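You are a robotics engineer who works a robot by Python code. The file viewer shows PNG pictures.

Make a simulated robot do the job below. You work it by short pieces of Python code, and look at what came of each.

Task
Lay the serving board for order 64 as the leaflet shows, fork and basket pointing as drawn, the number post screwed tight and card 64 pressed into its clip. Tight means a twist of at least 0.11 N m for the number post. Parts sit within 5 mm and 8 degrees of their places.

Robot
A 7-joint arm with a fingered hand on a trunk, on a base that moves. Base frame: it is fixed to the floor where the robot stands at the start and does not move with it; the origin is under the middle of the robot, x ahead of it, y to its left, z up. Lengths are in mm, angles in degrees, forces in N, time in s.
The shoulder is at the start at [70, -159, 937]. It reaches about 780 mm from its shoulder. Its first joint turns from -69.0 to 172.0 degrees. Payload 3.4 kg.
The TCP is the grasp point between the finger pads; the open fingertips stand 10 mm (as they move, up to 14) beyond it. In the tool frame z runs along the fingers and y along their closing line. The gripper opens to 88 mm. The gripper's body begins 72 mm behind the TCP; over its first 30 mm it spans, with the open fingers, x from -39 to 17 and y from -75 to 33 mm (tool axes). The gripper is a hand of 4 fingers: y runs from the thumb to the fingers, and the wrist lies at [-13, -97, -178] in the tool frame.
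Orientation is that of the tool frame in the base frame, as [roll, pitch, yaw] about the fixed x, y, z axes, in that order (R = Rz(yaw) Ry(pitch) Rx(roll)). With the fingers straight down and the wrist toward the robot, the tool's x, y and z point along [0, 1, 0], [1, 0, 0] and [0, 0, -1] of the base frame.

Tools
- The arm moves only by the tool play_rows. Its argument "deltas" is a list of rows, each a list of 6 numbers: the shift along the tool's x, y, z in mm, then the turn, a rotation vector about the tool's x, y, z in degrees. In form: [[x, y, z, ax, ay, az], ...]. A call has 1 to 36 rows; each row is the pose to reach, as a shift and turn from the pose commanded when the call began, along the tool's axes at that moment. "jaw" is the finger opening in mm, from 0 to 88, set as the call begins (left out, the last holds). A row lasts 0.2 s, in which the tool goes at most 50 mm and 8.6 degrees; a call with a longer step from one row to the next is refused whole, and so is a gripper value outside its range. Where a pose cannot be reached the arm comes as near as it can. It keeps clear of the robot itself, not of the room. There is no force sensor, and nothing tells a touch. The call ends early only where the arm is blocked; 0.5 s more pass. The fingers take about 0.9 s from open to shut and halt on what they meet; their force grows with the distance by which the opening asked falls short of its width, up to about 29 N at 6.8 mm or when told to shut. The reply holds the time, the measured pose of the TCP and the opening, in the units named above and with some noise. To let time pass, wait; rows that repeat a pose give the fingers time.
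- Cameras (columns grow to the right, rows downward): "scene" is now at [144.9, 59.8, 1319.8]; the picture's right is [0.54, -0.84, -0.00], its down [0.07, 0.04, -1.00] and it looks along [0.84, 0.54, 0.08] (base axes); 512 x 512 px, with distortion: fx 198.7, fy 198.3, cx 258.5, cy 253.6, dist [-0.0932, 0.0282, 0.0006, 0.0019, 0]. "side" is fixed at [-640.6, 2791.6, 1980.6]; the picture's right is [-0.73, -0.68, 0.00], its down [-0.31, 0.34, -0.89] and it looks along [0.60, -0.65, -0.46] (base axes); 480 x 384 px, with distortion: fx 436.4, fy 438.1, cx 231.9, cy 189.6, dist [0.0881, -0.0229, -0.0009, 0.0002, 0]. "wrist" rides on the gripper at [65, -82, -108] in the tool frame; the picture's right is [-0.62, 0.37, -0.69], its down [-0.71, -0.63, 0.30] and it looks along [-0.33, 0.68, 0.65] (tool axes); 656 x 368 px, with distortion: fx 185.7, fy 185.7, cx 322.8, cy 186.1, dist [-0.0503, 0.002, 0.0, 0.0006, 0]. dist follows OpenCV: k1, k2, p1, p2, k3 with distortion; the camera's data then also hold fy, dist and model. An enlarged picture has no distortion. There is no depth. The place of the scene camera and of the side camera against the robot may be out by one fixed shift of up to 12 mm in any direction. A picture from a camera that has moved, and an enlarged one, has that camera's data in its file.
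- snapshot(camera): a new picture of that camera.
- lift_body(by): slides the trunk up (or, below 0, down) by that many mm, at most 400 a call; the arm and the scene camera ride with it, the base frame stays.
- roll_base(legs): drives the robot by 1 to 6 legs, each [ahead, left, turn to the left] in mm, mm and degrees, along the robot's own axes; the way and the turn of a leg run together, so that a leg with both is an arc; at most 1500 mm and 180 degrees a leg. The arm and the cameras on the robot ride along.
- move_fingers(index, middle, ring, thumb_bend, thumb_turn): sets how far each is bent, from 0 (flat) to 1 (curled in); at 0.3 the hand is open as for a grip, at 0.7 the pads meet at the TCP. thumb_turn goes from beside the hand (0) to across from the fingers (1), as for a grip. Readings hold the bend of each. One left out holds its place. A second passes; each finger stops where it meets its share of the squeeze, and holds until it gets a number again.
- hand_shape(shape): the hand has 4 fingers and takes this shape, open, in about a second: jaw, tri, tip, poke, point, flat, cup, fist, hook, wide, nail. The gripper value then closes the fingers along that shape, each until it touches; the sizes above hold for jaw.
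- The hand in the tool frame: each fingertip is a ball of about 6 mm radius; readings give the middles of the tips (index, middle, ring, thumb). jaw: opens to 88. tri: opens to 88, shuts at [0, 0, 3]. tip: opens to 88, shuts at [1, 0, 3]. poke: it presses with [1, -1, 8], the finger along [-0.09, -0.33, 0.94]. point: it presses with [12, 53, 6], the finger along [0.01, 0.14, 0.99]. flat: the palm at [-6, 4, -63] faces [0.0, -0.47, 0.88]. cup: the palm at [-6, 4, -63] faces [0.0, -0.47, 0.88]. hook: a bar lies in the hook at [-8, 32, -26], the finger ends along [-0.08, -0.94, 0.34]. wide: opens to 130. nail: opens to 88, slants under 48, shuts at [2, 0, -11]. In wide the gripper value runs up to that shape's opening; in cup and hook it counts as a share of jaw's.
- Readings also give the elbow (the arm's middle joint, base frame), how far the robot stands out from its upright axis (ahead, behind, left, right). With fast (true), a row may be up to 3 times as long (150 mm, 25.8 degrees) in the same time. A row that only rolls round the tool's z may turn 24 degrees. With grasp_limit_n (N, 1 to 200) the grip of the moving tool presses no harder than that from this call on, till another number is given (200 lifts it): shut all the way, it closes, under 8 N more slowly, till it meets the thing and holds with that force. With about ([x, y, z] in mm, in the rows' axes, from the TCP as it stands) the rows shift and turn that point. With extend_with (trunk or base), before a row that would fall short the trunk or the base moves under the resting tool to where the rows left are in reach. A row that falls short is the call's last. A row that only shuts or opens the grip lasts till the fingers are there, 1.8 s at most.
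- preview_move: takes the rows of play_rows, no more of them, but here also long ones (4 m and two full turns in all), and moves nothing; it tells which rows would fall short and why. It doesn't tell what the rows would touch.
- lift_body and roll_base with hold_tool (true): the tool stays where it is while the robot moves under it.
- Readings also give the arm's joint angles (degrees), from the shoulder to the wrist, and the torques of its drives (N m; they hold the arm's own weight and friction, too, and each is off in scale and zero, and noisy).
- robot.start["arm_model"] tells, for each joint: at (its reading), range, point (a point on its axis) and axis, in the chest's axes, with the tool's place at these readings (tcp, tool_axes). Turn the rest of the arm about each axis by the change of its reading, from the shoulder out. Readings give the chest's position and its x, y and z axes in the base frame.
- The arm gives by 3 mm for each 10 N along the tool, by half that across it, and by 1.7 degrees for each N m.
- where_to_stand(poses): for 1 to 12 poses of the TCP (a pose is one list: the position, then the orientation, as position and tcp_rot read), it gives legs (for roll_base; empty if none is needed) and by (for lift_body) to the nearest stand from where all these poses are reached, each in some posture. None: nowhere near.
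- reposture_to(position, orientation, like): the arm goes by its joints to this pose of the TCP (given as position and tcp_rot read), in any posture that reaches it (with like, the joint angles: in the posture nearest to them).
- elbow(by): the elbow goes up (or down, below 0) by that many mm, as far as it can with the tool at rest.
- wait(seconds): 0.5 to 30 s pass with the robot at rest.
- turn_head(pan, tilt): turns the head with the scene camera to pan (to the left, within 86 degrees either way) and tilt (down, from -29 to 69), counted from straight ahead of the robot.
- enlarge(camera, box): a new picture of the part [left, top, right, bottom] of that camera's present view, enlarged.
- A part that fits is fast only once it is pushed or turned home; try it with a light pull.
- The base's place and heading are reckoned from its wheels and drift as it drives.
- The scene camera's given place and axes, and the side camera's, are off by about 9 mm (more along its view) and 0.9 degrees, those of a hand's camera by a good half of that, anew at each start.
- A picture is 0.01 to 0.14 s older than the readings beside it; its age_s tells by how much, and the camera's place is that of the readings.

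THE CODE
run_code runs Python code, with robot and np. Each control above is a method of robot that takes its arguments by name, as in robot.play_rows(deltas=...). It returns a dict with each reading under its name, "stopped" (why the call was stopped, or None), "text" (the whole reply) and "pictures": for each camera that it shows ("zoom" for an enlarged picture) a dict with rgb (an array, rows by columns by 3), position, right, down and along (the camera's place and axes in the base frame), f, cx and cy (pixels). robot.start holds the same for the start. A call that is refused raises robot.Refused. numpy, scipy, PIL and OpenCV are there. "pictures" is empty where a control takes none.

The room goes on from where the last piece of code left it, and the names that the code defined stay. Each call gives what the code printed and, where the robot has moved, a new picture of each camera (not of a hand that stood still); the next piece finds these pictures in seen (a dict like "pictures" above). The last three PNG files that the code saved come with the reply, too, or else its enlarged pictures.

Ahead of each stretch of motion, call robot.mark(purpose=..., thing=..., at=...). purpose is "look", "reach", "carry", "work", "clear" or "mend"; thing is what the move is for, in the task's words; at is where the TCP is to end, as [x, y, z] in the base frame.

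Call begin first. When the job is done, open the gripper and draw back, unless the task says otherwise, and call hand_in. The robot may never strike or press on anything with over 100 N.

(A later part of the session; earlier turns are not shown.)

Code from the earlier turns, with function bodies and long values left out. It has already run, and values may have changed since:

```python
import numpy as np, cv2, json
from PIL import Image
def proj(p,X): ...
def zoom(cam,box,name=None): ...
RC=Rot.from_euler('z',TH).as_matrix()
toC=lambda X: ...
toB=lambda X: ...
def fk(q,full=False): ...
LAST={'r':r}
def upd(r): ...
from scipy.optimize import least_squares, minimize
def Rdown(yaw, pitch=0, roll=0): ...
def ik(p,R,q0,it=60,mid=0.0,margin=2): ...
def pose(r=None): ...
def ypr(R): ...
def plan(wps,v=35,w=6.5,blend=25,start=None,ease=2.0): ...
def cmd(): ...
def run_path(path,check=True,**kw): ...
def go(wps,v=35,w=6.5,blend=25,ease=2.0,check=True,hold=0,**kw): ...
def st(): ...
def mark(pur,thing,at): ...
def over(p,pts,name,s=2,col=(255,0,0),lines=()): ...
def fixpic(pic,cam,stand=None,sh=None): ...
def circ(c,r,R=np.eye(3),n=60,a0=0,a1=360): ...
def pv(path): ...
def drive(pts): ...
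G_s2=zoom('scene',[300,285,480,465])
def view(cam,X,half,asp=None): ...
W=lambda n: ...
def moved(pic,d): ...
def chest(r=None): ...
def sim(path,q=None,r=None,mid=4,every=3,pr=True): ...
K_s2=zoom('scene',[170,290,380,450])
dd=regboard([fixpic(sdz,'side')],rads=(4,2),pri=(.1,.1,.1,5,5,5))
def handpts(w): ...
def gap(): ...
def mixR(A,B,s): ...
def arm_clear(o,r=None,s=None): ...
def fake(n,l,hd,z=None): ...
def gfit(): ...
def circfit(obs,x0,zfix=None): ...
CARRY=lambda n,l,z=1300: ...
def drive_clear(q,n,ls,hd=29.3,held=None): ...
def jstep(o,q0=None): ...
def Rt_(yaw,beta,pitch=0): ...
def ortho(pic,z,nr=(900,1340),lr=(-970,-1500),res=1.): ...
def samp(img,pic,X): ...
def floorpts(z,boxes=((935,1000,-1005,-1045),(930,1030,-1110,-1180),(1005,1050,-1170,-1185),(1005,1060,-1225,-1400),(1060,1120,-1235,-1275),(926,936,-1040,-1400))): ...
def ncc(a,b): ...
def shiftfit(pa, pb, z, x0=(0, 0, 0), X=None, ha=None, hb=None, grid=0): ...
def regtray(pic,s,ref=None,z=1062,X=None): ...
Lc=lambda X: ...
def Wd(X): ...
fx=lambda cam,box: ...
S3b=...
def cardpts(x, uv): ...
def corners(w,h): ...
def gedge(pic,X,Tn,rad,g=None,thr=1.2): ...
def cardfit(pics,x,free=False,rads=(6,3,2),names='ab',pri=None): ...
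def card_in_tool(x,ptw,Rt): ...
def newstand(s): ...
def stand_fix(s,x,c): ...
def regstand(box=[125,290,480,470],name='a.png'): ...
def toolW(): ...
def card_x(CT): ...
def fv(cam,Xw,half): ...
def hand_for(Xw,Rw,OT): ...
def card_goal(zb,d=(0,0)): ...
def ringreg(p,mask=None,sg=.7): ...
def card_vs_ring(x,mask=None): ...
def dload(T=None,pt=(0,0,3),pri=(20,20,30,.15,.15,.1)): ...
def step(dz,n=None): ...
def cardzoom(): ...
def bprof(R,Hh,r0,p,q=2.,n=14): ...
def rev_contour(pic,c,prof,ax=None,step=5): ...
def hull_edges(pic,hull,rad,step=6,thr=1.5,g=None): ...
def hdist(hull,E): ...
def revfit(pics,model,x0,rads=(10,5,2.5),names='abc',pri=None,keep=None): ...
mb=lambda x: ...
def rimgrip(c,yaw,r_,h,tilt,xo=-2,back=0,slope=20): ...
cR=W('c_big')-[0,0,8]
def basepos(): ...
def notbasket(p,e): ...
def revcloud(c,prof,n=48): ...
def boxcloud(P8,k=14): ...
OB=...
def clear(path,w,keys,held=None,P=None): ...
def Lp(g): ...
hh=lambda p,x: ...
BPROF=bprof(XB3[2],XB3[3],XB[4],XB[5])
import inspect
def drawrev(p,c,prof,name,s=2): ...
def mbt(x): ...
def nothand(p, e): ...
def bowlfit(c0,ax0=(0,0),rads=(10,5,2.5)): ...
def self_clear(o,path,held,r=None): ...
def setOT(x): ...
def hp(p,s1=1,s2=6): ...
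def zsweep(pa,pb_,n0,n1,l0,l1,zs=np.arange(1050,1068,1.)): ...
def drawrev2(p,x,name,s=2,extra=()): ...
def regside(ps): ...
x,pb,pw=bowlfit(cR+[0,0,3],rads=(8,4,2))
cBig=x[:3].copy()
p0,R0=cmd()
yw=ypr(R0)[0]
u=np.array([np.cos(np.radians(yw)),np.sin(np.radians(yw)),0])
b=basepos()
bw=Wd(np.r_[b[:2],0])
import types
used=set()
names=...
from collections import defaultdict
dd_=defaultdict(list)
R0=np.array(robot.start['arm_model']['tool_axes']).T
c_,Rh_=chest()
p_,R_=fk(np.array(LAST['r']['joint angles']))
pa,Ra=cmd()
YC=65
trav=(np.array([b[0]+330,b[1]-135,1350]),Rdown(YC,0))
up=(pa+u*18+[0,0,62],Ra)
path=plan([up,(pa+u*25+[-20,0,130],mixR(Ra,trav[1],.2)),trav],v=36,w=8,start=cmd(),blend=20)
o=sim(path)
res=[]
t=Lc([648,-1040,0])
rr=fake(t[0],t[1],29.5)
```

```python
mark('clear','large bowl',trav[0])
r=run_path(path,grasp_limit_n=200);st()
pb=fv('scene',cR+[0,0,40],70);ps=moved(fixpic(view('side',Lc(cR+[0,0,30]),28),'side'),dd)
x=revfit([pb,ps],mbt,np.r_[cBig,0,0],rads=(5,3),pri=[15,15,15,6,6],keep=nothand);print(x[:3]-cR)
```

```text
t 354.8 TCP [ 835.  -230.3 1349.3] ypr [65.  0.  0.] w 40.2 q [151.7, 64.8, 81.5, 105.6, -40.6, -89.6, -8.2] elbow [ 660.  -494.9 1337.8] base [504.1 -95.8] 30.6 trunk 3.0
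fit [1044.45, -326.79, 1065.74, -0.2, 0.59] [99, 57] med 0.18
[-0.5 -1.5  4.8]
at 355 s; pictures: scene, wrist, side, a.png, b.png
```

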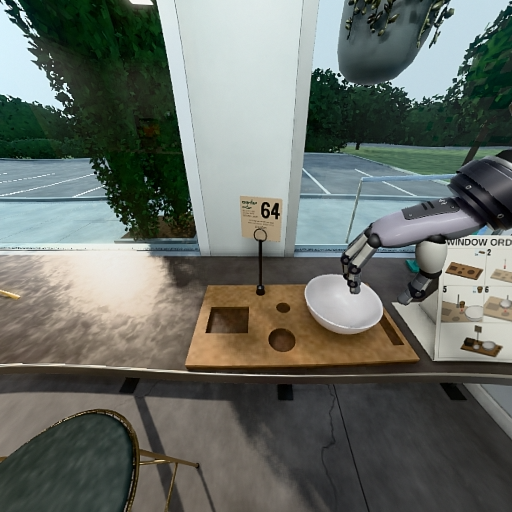

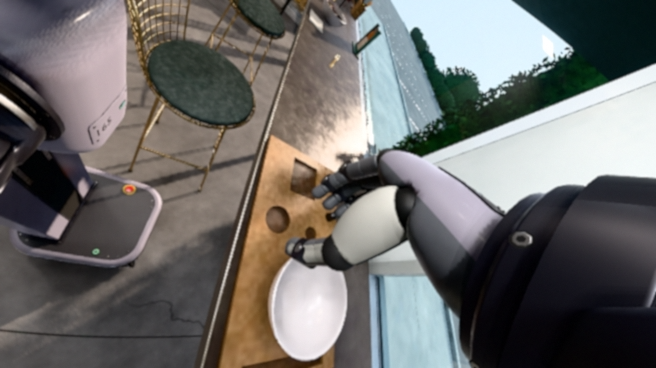

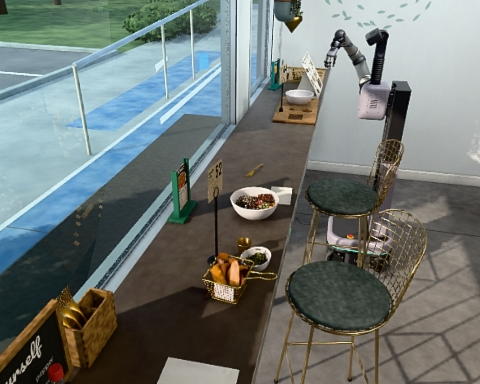

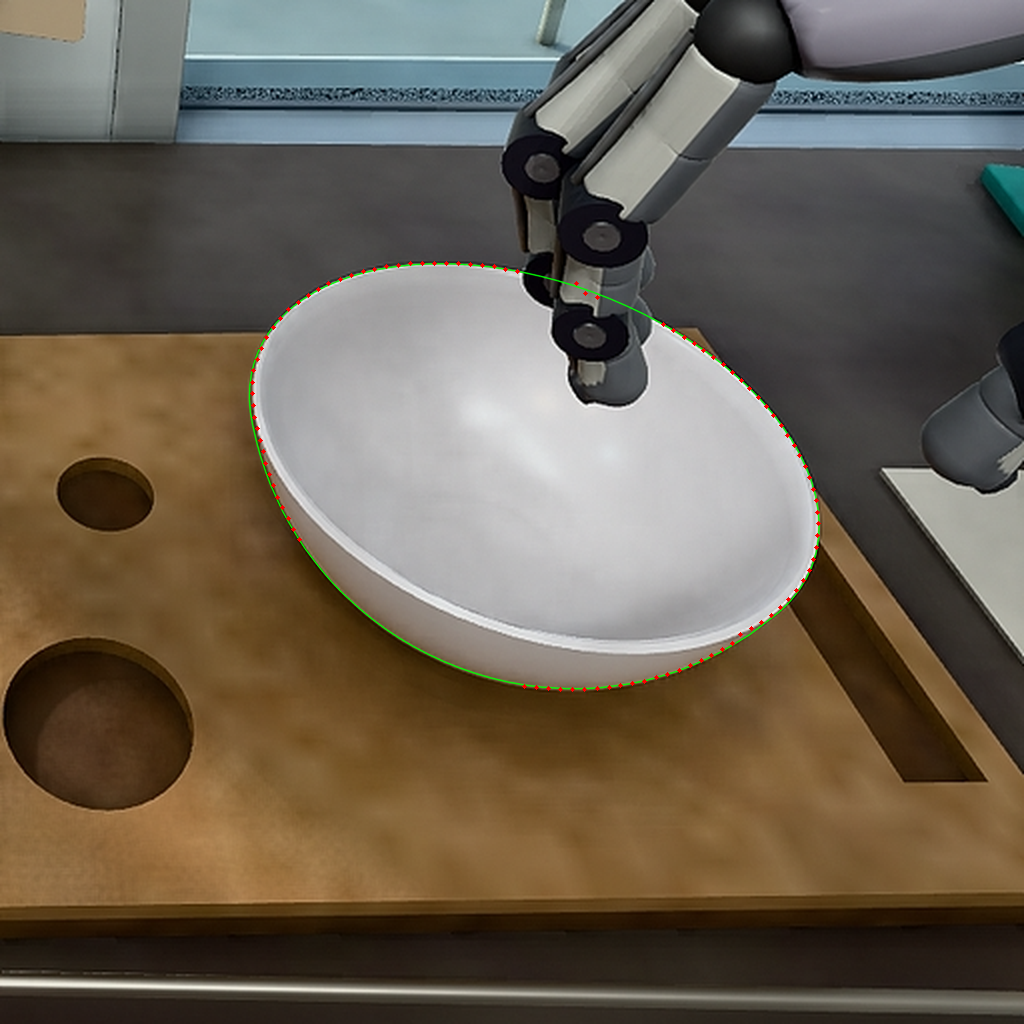

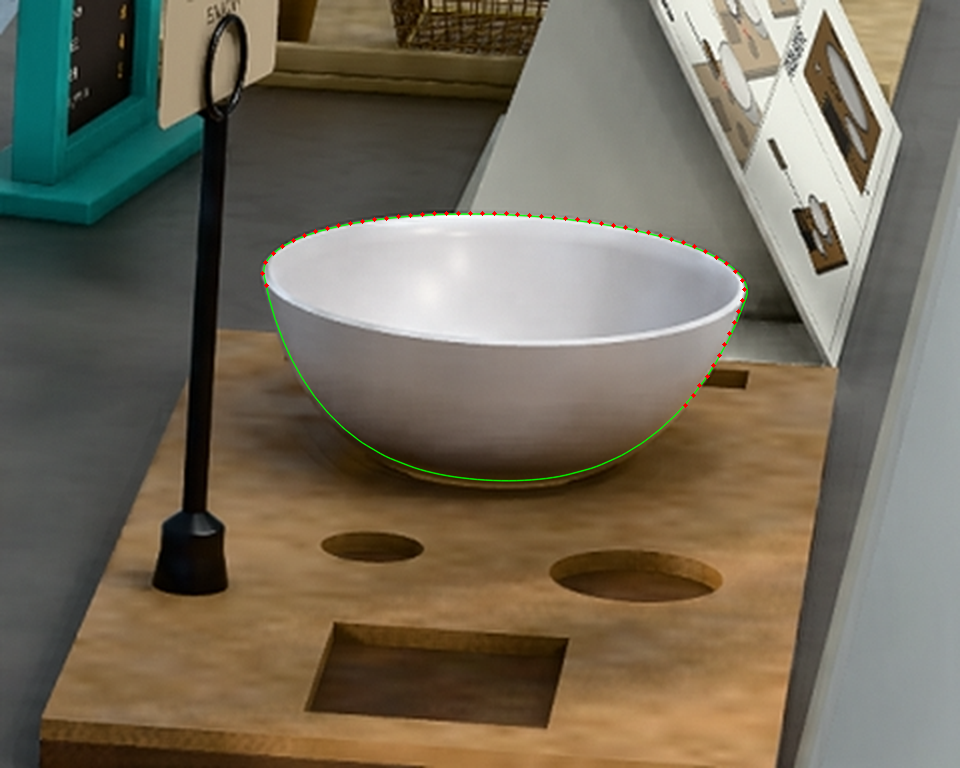

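```python
uv=proj(ps,toB(W('c_big')))[0];print(uv,ps['rgb'].shape)
acc=np.mean([view('side',Lc(cR+[0,0,30]),28)['rgb'].astype(float) for _ in range(6)],0)
c_=acc[int(uv[1])-40:int(uv[1])+40,int(uv[0])-85:int(uv[0])+85]
Image.fromarray((np.clip(c_/130,0,1)**.8*255).astype(np.uint8)).resize((1360,640),Image.BICUBIC).save('a.png')
cands=[]
for k,v in list(globals().items()):
    vs=[(k,v)] if isinstance(v,dict) and 'rgb' in v else [(k+'.'+str(a),b_) for a,b_ in v.items() if isinstance(b_,dict) and 'rgb' in b_] if isinstance(v,dict) else []
    for nm,p_ in vs:
        try:
            q_=proj(p_,toB(circ(W('c_big'),54,n=8)))
            if (q_>0).all() and (q_[:,0]<p_['rgb'].shape[1]).all() and (q_[:,1]<p_['rgb'].shape[0]).all() and np.dot(toB(W('c_big'))-p_['position'],p_['along'])>0: cands.append((round(np.ptp(q_[:,0])),nm))
        except Exception as e: pass
print(sorted(cands)[::-1][:25])
```

```text
[244.5 224.2] (384, 480, 3)
[(177, 'G_w3'), (134, 'pb'), (130, 'G_s2'), (129, 'pic'), (126, 'ps'), (121, 'pw'), (113, 'K_s2'), (89, 'sdz'), (89, 'sd2'), (89, 'K_d'), (89, 'J_side'), (89, 'H_sd'), (89, 'G_side'), (87, 'q_'), (74, 'pbd'), (71, 'zb0'), (68, 's2'), (64, 'zs0'), (63, 'G_wr'), (50, 'E_sc'), (50, 'B_sc'), (50, 'A_sc'), (49, 'E_w2'), (46, 'G_sc'), (38, 'seen.wrist')]
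at 355 s; pictures: a.png
```

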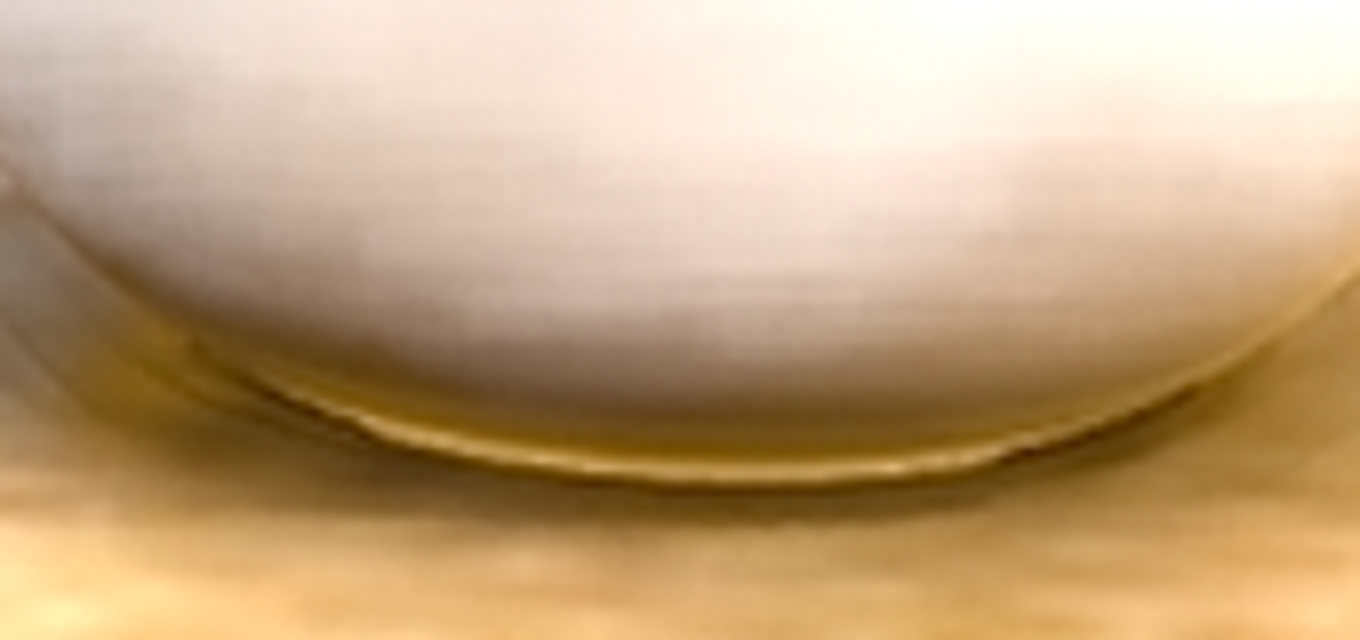

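```python
for nm,p_ in (('a.png',G_s2),('b.png',K_s2)):
    Image.fromarray(p_['rgb']).resize((1024,1024),Image.LANCZOS).save(nm)
```

```text
at 355 s; pictures: a.png, b.png
```

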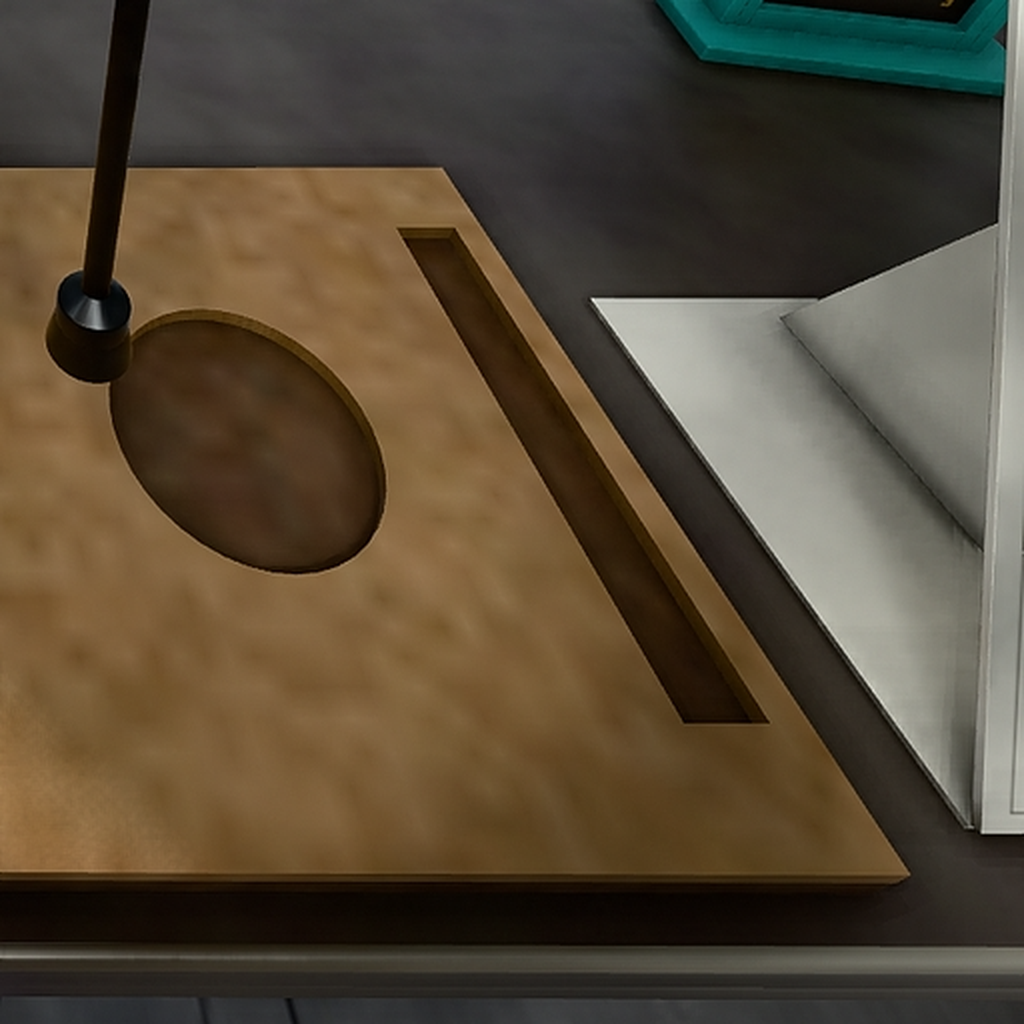

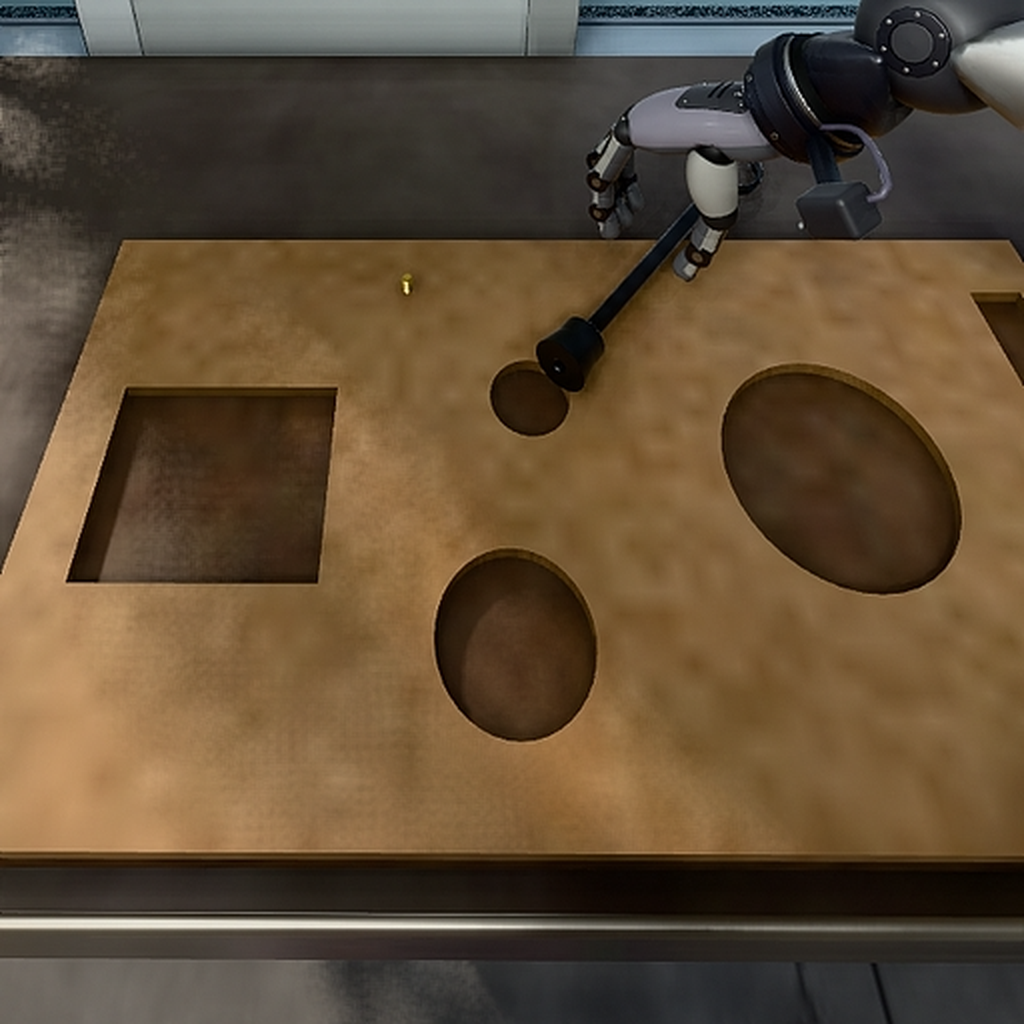

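```python
t=Lc([645,-1040,0])
mark('reach','gold cup',pose()[0]+np.r_[t[:2]-basepos()[:2],0])
r=drive([(t[0],t[1],29.6)]);print(r['stopped'])
newstand(7);TR=zoom('scene',[200,255,450,445]);regtray(TR,7,ref=S3b['tray'])
print(Wd(np.r_[basepos()[:2],0]))
S7={'cup':fv('scene',[1240,-1040,1085],43),'small':fv('scene',[1262,-1157,1085],43),'tray':fixpic(TR,'scene',7)}
over(S7['tray'],toB(np.vstack([OB['cup'][::5],OB['small'][::5]])),'a.png');Image.fromarray(S7['cup']['rgb']).resize((1024,1024),Image.LANCZOS).save('b.png')
```

```text
t 359.5 TCP [  959.6 -1172.   1348.6] ypr [63.9 -0.1  0.1] w 40.2 q [151.7, 64.5, 81.5, 105.5, -40.6, -89.5, -8.0] elbow [  780.7 -1426.5  1341.7] base [  632.8 -1031.4] 29.5 trunk 4.0
[377.0, 257.0, 262.0, 470.0]
None
stand 7 SC [18.03, -8.39, -0.17] ncc 0.88 last [0.04, -0.02, -0.01]
[  644.5 -1047.5     0. ]
at 360 s; pictures: scene, wrist, side, a.png, b.png
```

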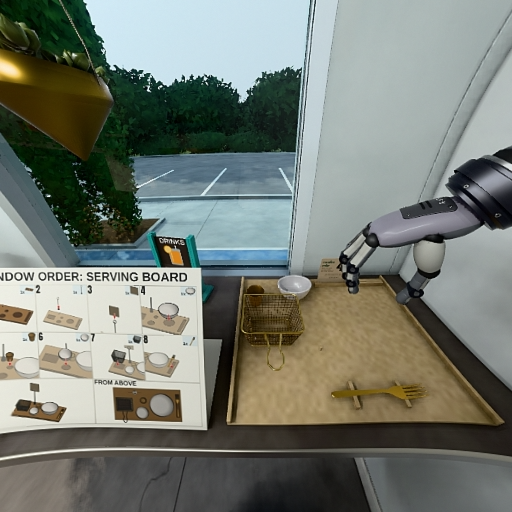

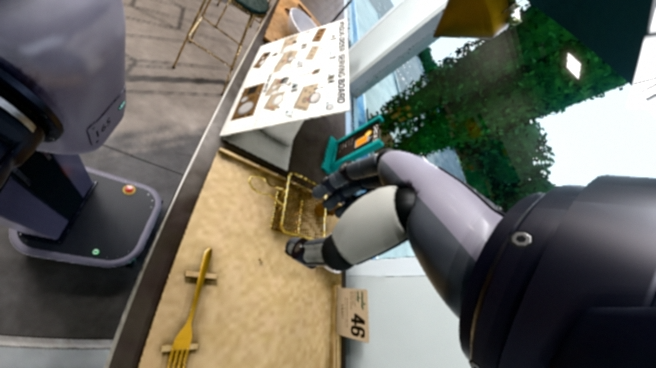

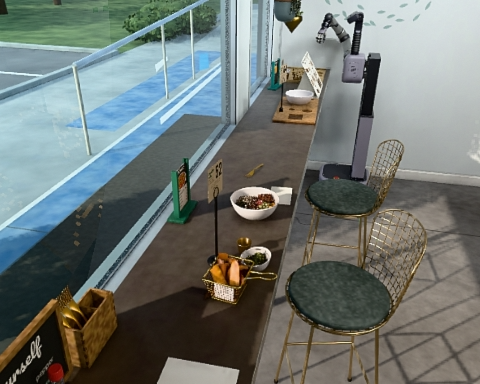

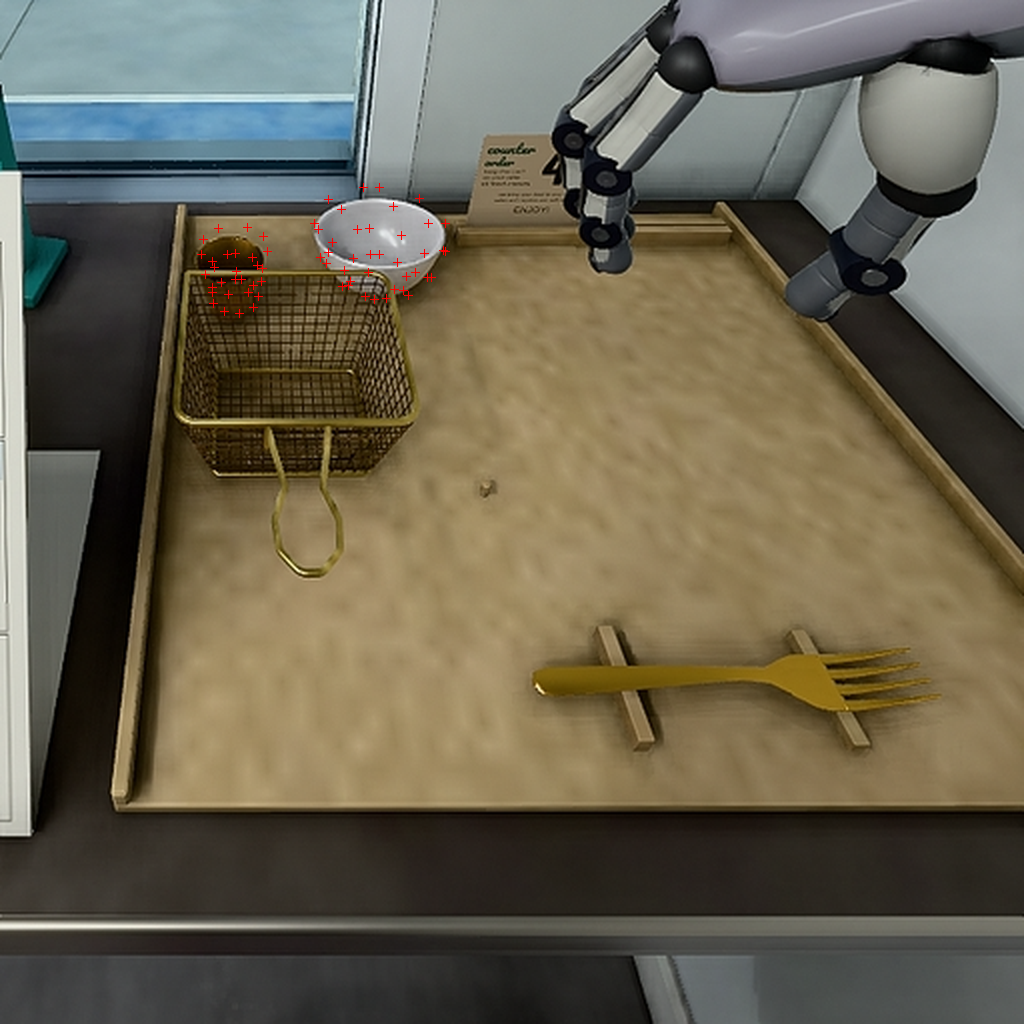

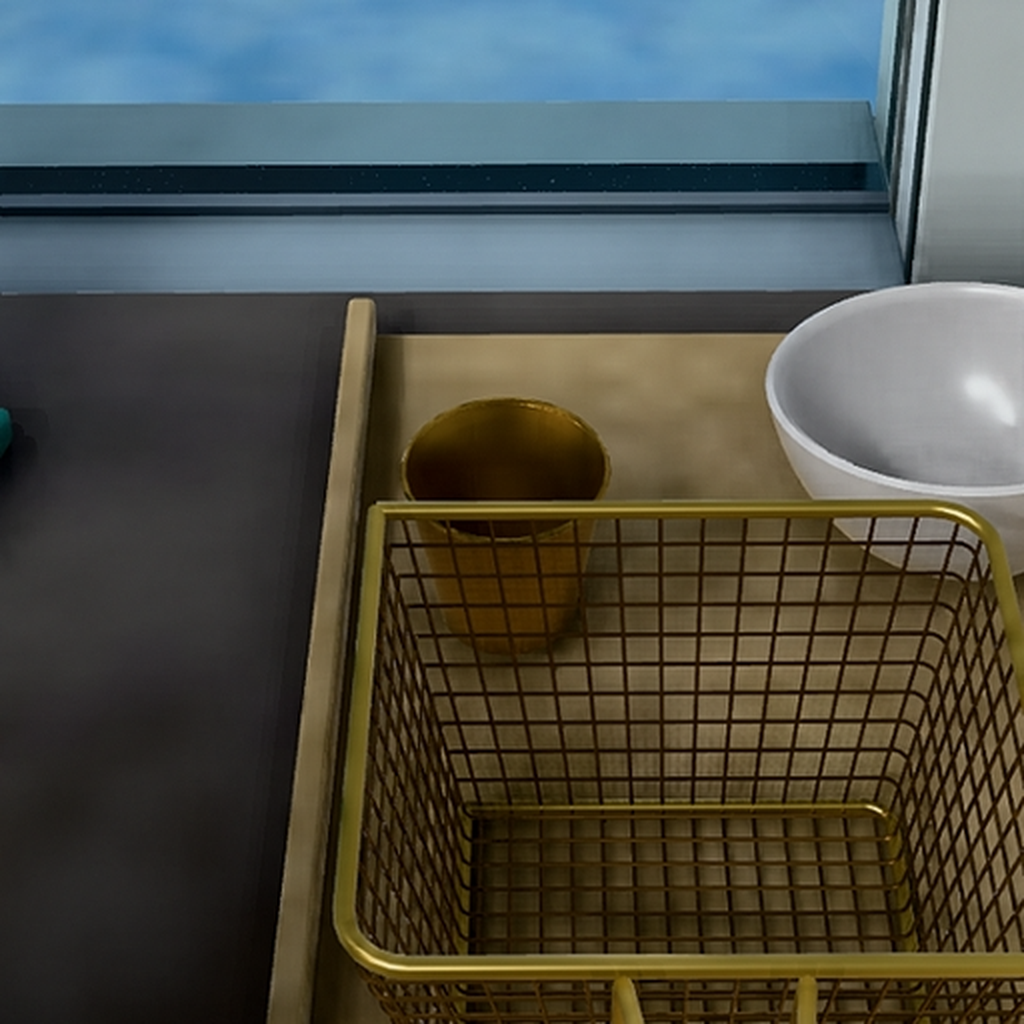

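```python
pc=S7['cup']
def pxs(L,s=2): return (np.array(L,float)+.5)/s-.5
rim=pxs([(402,470),(611,468),(508,398),(505,542),(440,416),(578,416),(440,524),(575,524)]);foot=pxs([(508,655),(455,638),(565,636)]);side=pxs([(425,555),(436,605),(592,560),(581,605)])
def cdist(pic,c,r_,P,R=None):
    q=proj(pic,toB(circ(np.array(c),r_,R,360) if R is not None else circ(np.array(c),r_,n=360)));d=np.linalg.norm(P[:,None]-q[None],axis=2);i=d.argmin(1);cen=q.mean(0)
    return d.min(1)*np.sign(np.einsum('ij,ij->i',P-q[i],q[i]-cen))
mc=lambda y:(np.r_[y[:2],1060],[(0,y[4]),(y[2],y[3])])
f=lambda y:np.r_[cdist(pc,np.r_[y[:2],1060+y[2]],y[3],rim),hdist(rev_contour(pc,*mc(y)),np.vstack([foot,side]))]
res=least_squares(f,[1238,-1040,48,25,17],diff_step=None,x_scale=1,method='lm',max_nfev=200) if False else least_squares(lambda d:f(np.array([1238,-1040,48,25,17])+d-10),np.full(5,10.),diff_step=.03)
yc=np.array([1238,-1040,48,25,17])+res.x-10;print(yc,res.fun.round(1))
drawrev2(pc,mc(yc),'a.png',extra=[circ(np.r_[yc[:2],1060+yc[2]],yc[3],n=60)])
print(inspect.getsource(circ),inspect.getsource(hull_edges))
```

```text
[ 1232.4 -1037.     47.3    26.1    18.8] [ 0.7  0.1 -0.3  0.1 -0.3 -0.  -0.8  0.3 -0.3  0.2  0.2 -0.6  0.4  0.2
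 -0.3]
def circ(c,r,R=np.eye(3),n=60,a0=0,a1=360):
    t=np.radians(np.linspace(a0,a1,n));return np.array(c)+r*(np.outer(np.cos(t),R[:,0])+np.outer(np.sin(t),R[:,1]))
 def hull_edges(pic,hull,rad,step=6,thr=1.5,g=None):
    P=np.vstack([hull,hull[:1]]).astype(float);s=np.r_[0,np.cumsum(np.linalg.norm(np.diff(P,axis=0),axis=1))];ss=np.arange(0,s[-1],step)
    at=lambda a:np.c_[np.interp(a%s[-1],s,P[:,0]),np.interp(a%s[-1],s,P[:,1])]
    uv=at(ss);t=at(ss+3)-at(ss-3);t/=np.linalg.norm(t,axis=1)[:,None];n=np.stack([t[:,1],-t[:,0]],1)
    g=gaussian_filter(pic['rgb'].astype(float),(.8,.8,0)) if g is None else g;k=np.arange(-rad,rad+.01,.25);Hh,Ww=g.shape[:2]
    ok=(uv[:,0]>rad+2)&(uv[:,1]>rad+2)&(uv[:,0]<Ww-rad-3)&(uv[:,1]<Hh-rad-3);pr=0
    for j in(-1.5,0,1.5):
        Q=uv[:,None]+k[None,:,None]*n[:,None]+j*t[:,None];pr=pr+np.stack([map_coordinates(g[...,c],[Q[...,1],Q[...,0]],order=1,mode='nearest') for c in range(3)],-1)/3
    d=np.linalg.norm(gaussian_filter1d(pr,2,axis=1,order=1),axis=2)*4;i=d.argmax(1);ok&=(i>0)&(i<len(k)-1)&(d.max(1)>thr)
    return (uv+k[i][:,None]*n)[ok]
at 360 s; pictures: a.png
```

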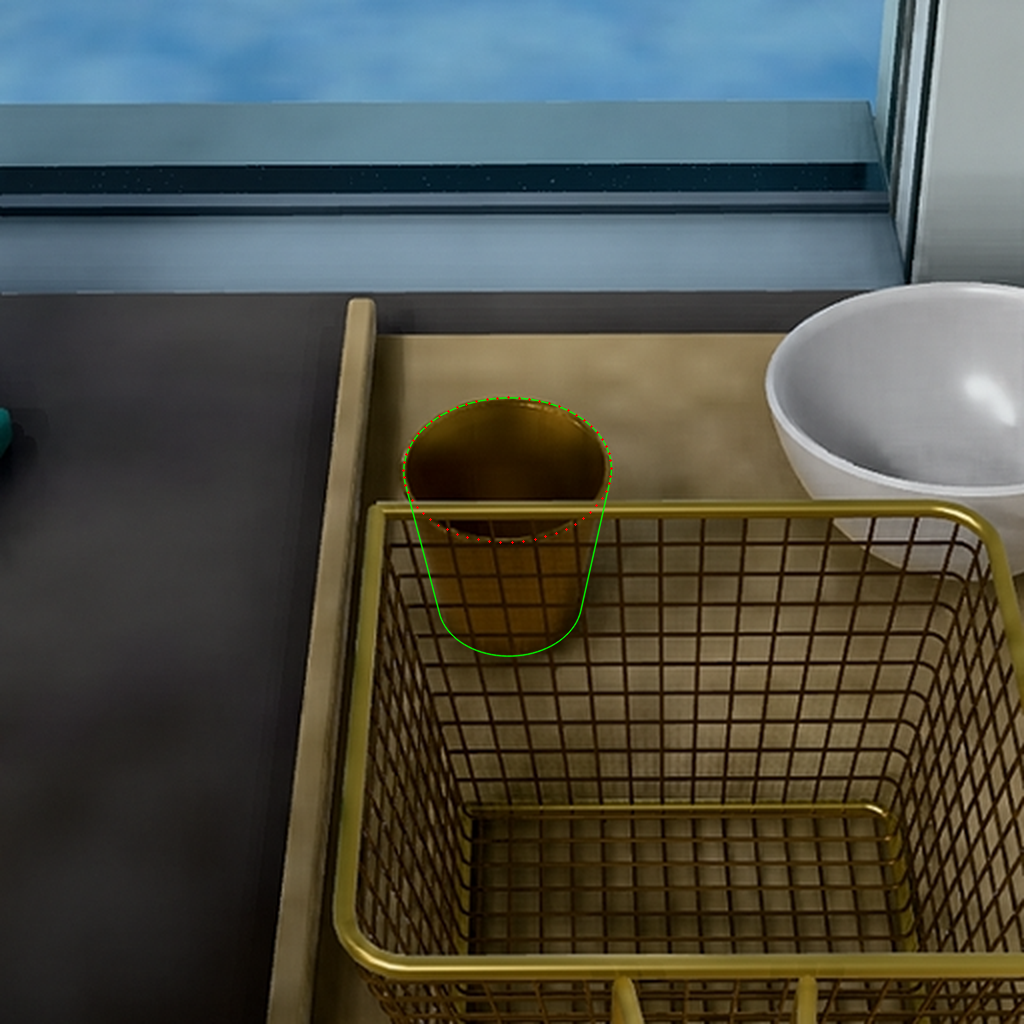

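```python
YC=75;cC=np.r_[yc[:2],1060]
g0=Lp((cC+[0,0,33],Rdown(YC,0)));g1=(g0[0]+[0,0,62],g0[1]);g2=(g0[0]+[-25,-8,125],g0[1])
path=plan([g2,g1],v=36,start=cmd());full=path+plan([g0],v=15,start=g1);o=sim(full)
print(len(path),pv(full),jstep(o),arm_clear(o));clear(full,70,['bask','small','c46'])
t=pv(full);assert t.startswith('every row')
mark('reach','gold cup',g0[0])
upd(robot.hand_shape(shape='tri'))
r=run_path(path,jaw=70);st();print(r['fingertips'])
pw=fv('wrist',cC+[0,0,25],70);pc=fv('scene',cC+[0,0,25],43)
drawrev2(pw,mc(yc),'a.png',extra=[circ(np.r_[yc[:2],1060+yc[2]],yc[3],n=60)]);drawrev2(pc,mc(yc),'b.png')
```

```text
0 [149.  65.  83. 106. -42. -89.  -8.] 0.0 el [  785. -1432.  1337.] wr [  936. -1261.  1523.]
3 [138.  55.  81. 101. -46. -79. -15.] 0.0 el [  832. -1405.  1347.] wr [ 1014. -1218.  1483.]
6 [127.  42.  79.  87. -48. -72. -25.] 0.0 el [  890. -1357.  1347.] wr [ 1099. -1171.  1439.]
9 [117.  26.  79.  65. -47. -71. -37.] 0.0 el [  945. -1287.  1328.] wr [ 1181. -1126.  1393.]
12 [110.  23.  77.  61. -48. -66. -42.] 0.0 el [  961. -1272.  1300.] wr [ 1208. -1116.  1333.]
15 [108.  24.  76.  63. -49. -63. -42.] 0.0 el [  963. -1276.  1290.] wr [ 1208. -1116.  1308.]
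18 [105.  25.  75.  66. -50. -59. -43.] 0.0 el [  965. -1281.  1276.] wr [ 1208. -1116.  1274.]
19 [105.  25.  75.  66. -50. -59. -43.] 0.0 el [  965. -1281.  1275.] wr [ 1208. -1116.  1271.]
13 every row is in reach 7.9 [304, 304, 304, 284, 262, 241, 224, 211, 202, 196, 191, 190, 190, 190, 190, 191, 192, 193, 194, 195]
bask [184, 173, 161, 149, 137, 122, 109, 93, 78, 62, 40, 31, 31, 30, 30, 28, 28, 26, 24, 24]
small [291, 271, 245, 220, 198, 177, 160, 142, 121, 101, 73, 52, 46, 43, 37, 32, 29, 26, 26, 26]
c46 [334, 316, 294, 274, 257, 243, 224, 206, 193, 184, 174, 158, 153, 152, 147, 140, 135, 128, 123, 121]
t 364.7 TCP [ 1220.5 -1019.6  1155.1] ypr [75.2  0.   0.1] w 71.9 q [111.4, 22.4, 74.8, 61.0, -45.5, -65.2, -42.7] elbow [  956.3 -1270.   1305.3] base [  632.7 -1030.9] 29.5 trunk 4.0
[[6.3, 41.1, 3.5], [-7.3, 41.6, 2.7], [-20.5, -5.8, -46.5], [-0.3, -41.2, 3.0]]
at 365 s; pictures: scene, wrist, side, a.png, b.png
```

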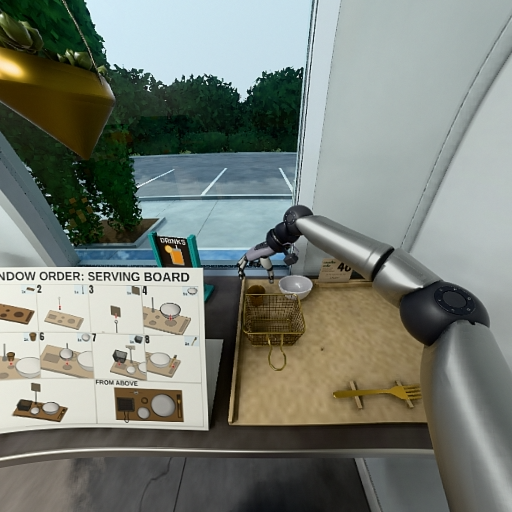

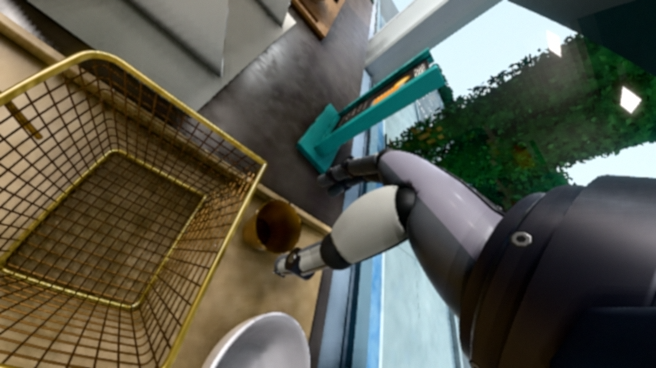

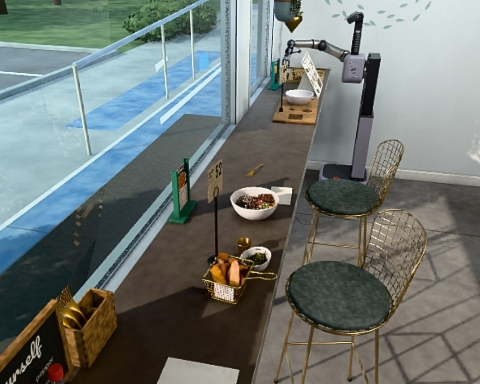

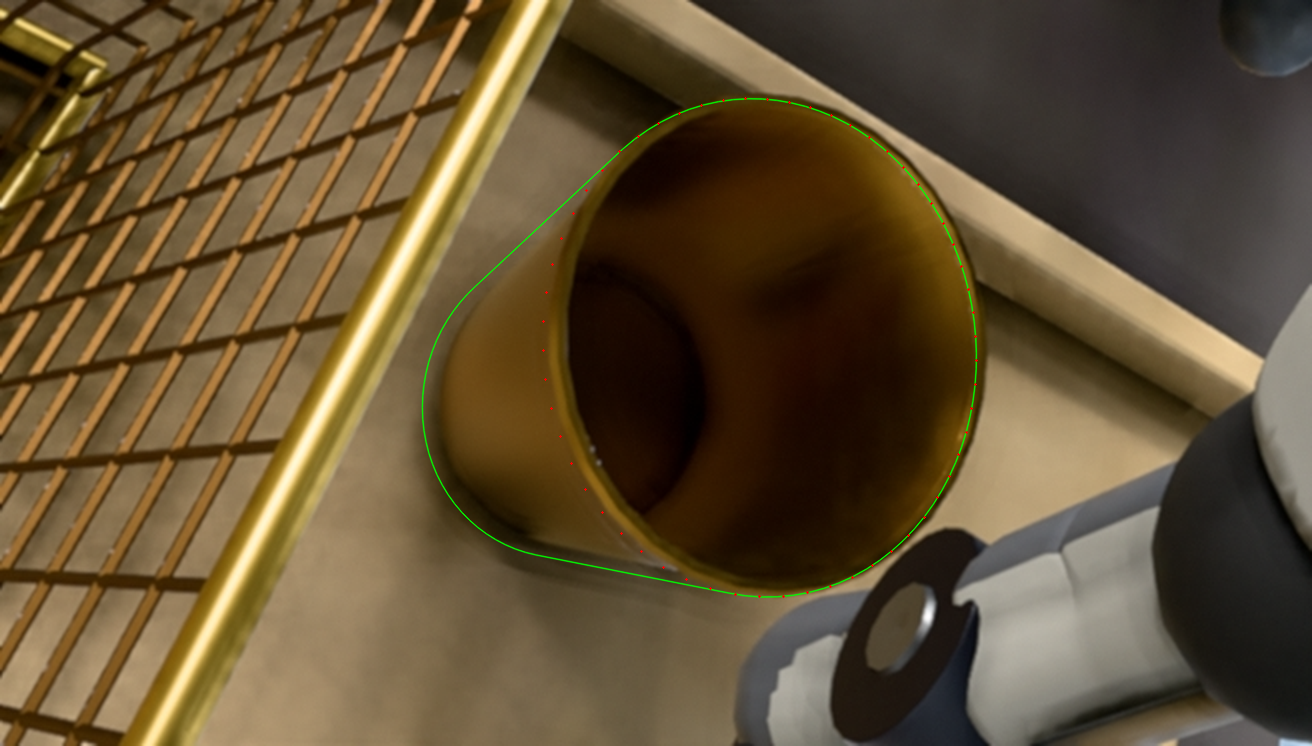

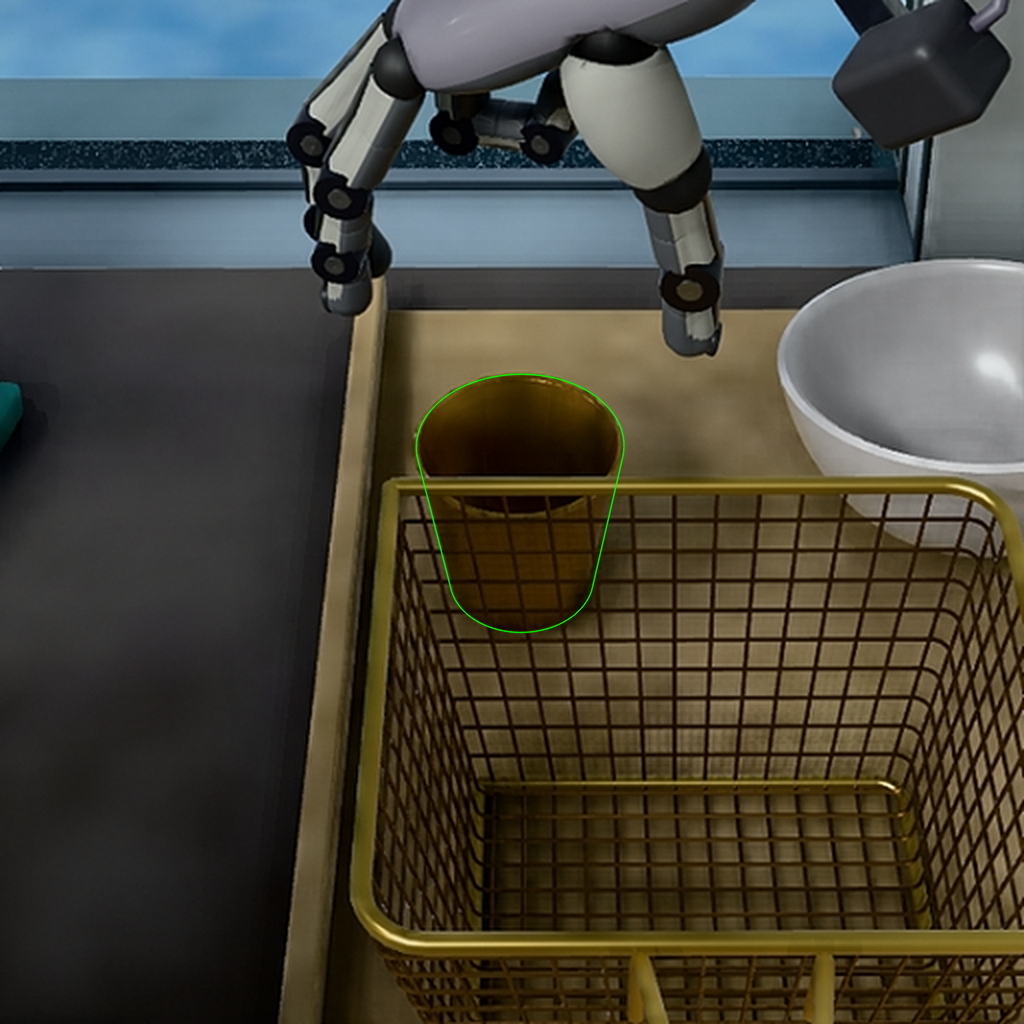

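```python
rimw=pxs([(765,94),(986,345),(770,596),(549,345),(640,132),(900,152),(935,505),(610,510),(573,225)]);footw=pxs([(443,400),(460,335),(470,490),(520,530),(520,262),(600,555)])
mc2=lambda y:(np.r_[y[:2],y[5]],[(0,y[4]-1.5),(1.5,y[4]),(y[2],y[3]-.8),(y[2],y[3])])
y0=np.r_[yc,1060]
f=lambda y:np.r_[cdist(S7['cup'],np.r_[y[:2],y[5]+y[2]],y[3],rim)*2,hdist(rev_contour(S7['cup'],*mc2(y)),np.vstack([foot,side])),cdist(pw,np.r_[y[:2],y[5]+y[2]],y[3],rimw),hdist(rev_contour(pw,*mc2(y)),footw),(y[5]-1060)/2]
res=least_squares(lambda d:f(y0+d-10),np.full(6,10.),diff_step=.02);yc2=y0+res.x-10;print(yc2,res.fun.round(1))
drawrev2(pw,mc2(yc2),'a.png',extra=[circ(np.r_[yc2[:2],yc2[5]+yc2[2]],yc2[3],n=60)])
S7['w']=fx('wrist',[0,0,655,367]);S7['wb']=fx('wrist',[0,40,330,367]);S7['ws']=fx('wrist',[170,270,350,367])
print(zsweep(pw,S7['cup'],1215,1262,-1100,-1068))
```

```text
[ 1233.2 -1036.4    50.3    26.3    17.   1056.6] [-1.8  1.6 -2.   0.5 -3.  -0.6 -2.4  1.9  0.9  1.5  3.  -0.1  2.3  3.
  3.7  1.3  2.3 -0.4 -0.7  1.9  1.8 -1.1 -1.7 -1.  -1.8 -1.2 -1.4 -0.6
 -0.4  0.1 -1.7]
{1050.0: np.float64(nan), 1051.0: np.float64(nan), 1052.0: np.float64(nan), 1053.0: np.float64(nan), 1054.0: np.float64(nan), 1055.0: np.float64(nan), 1056.0: np.float64(nan), 1057.0: np.float64(nan), 1058.0: np.float64(nan), 1059.0: np.float64(nan), 1060.0: np.float64(nan), 1061.0: np.float64(nan), 1062.0: np.float64(nan), 1063.0: np.float64(nan), 1064.0: np.float64(nan), 1065.0: np.float64(nan), 1066.0: np.float64(nan), 1067.0: np.float64(nan)}
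at 365 s; pictures: a.png
```

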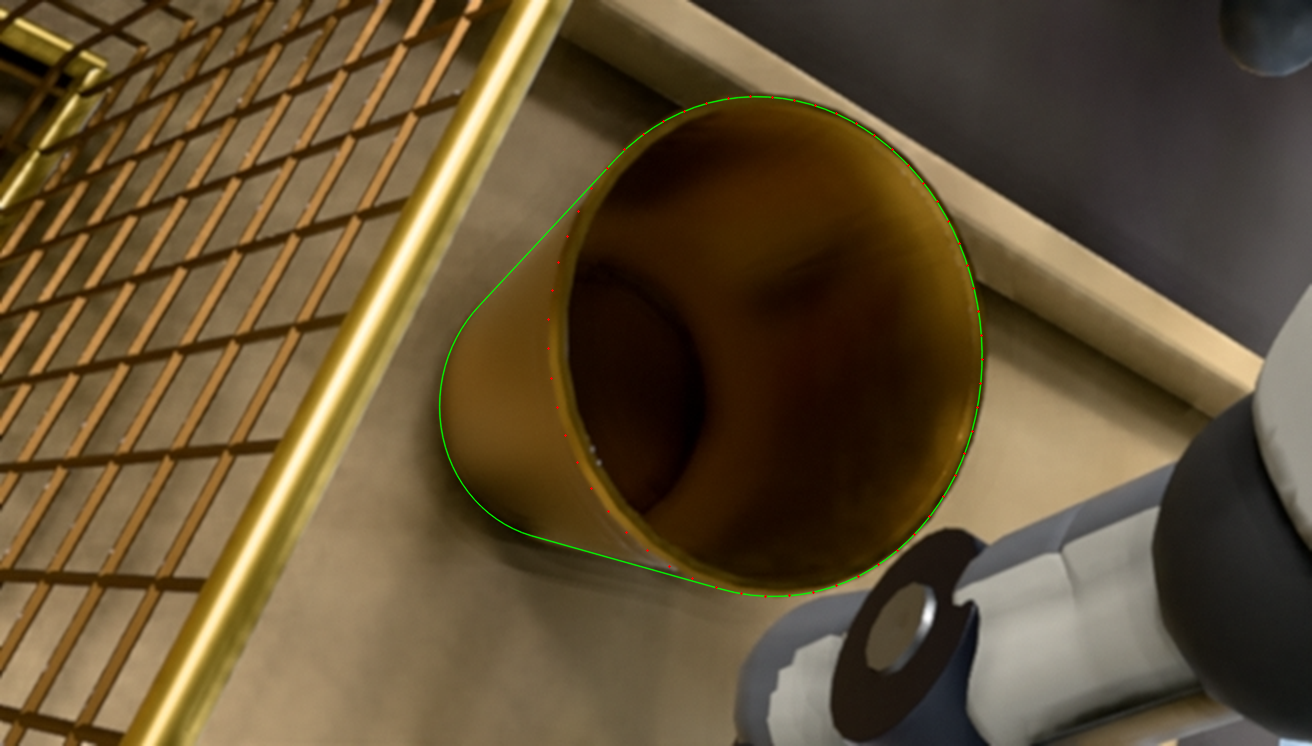

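```python
cC=np.r_[yc2[:2],yc2[5]];CPROF=mc2(yc2)[1];ZT=1056.5
err=pose()[0]-cmd()[0];g0=Lp((np.r_[cC[:2],1093],Rdown(YC,0)));print(err,g0[0])
go([(g0[0]-err+[0,0,40],g0[1]),(g0[0]-err,g0[1])],v=16,blend=6)
print(pose()[0]-g0[0])
pT,RT=toolW();OTC=(RT.T@(cC-pT),RT.T)
r=upd(robot.play_rows(deltas=[[0]*6],jaw=0,grasp_limit_n=12));st();print(r['fingertips'])
pw=fv('wrist',cC+[0,0,25],80);pc=fv('scene',cC+[0,0,25],43)
drawrev2(pw,(cC,CPROF),'a.png');drawrev2(pc,(cC,CPROF),'b.png')
```

```text
[-0.2 -0.5  0.1] [ 1221.5 -1018.6  1093. ]
t 366.3 TCP [ 1220.9 -1018.7  1094.4] ypr [75.2  0.   0.1] w 71.9 q [106.7, 23.9, 71.7, 65.4, -46.6, -57.7, -44.3] elbow [  963.9 -1275.9  1283.8] base [  632.7 -1030.9] 29.5 trunk 4.0
[-0.6 -0.1  1.4]
t 368.3 TCP [ 1220.9 -1018.7  1094.2] ypr [75.2  0.   0.1] w 37.0 q [106.7, 23.9, 71.7, 65.4, -46.6, -57.7, -44.3] elbow [  963.9 -1275.9  1283.8] base [  632.7 -1030.9] 29.5 trunk 4.0
[[6.8, 21.3, 3.5], [-6.7, 20.2, 3.0], [-20.8, -6.2, -48.9], [0.5, -29.4, 1.4]]
at 368 s; pictures: scene, wrist, side, a.png, b.png
```

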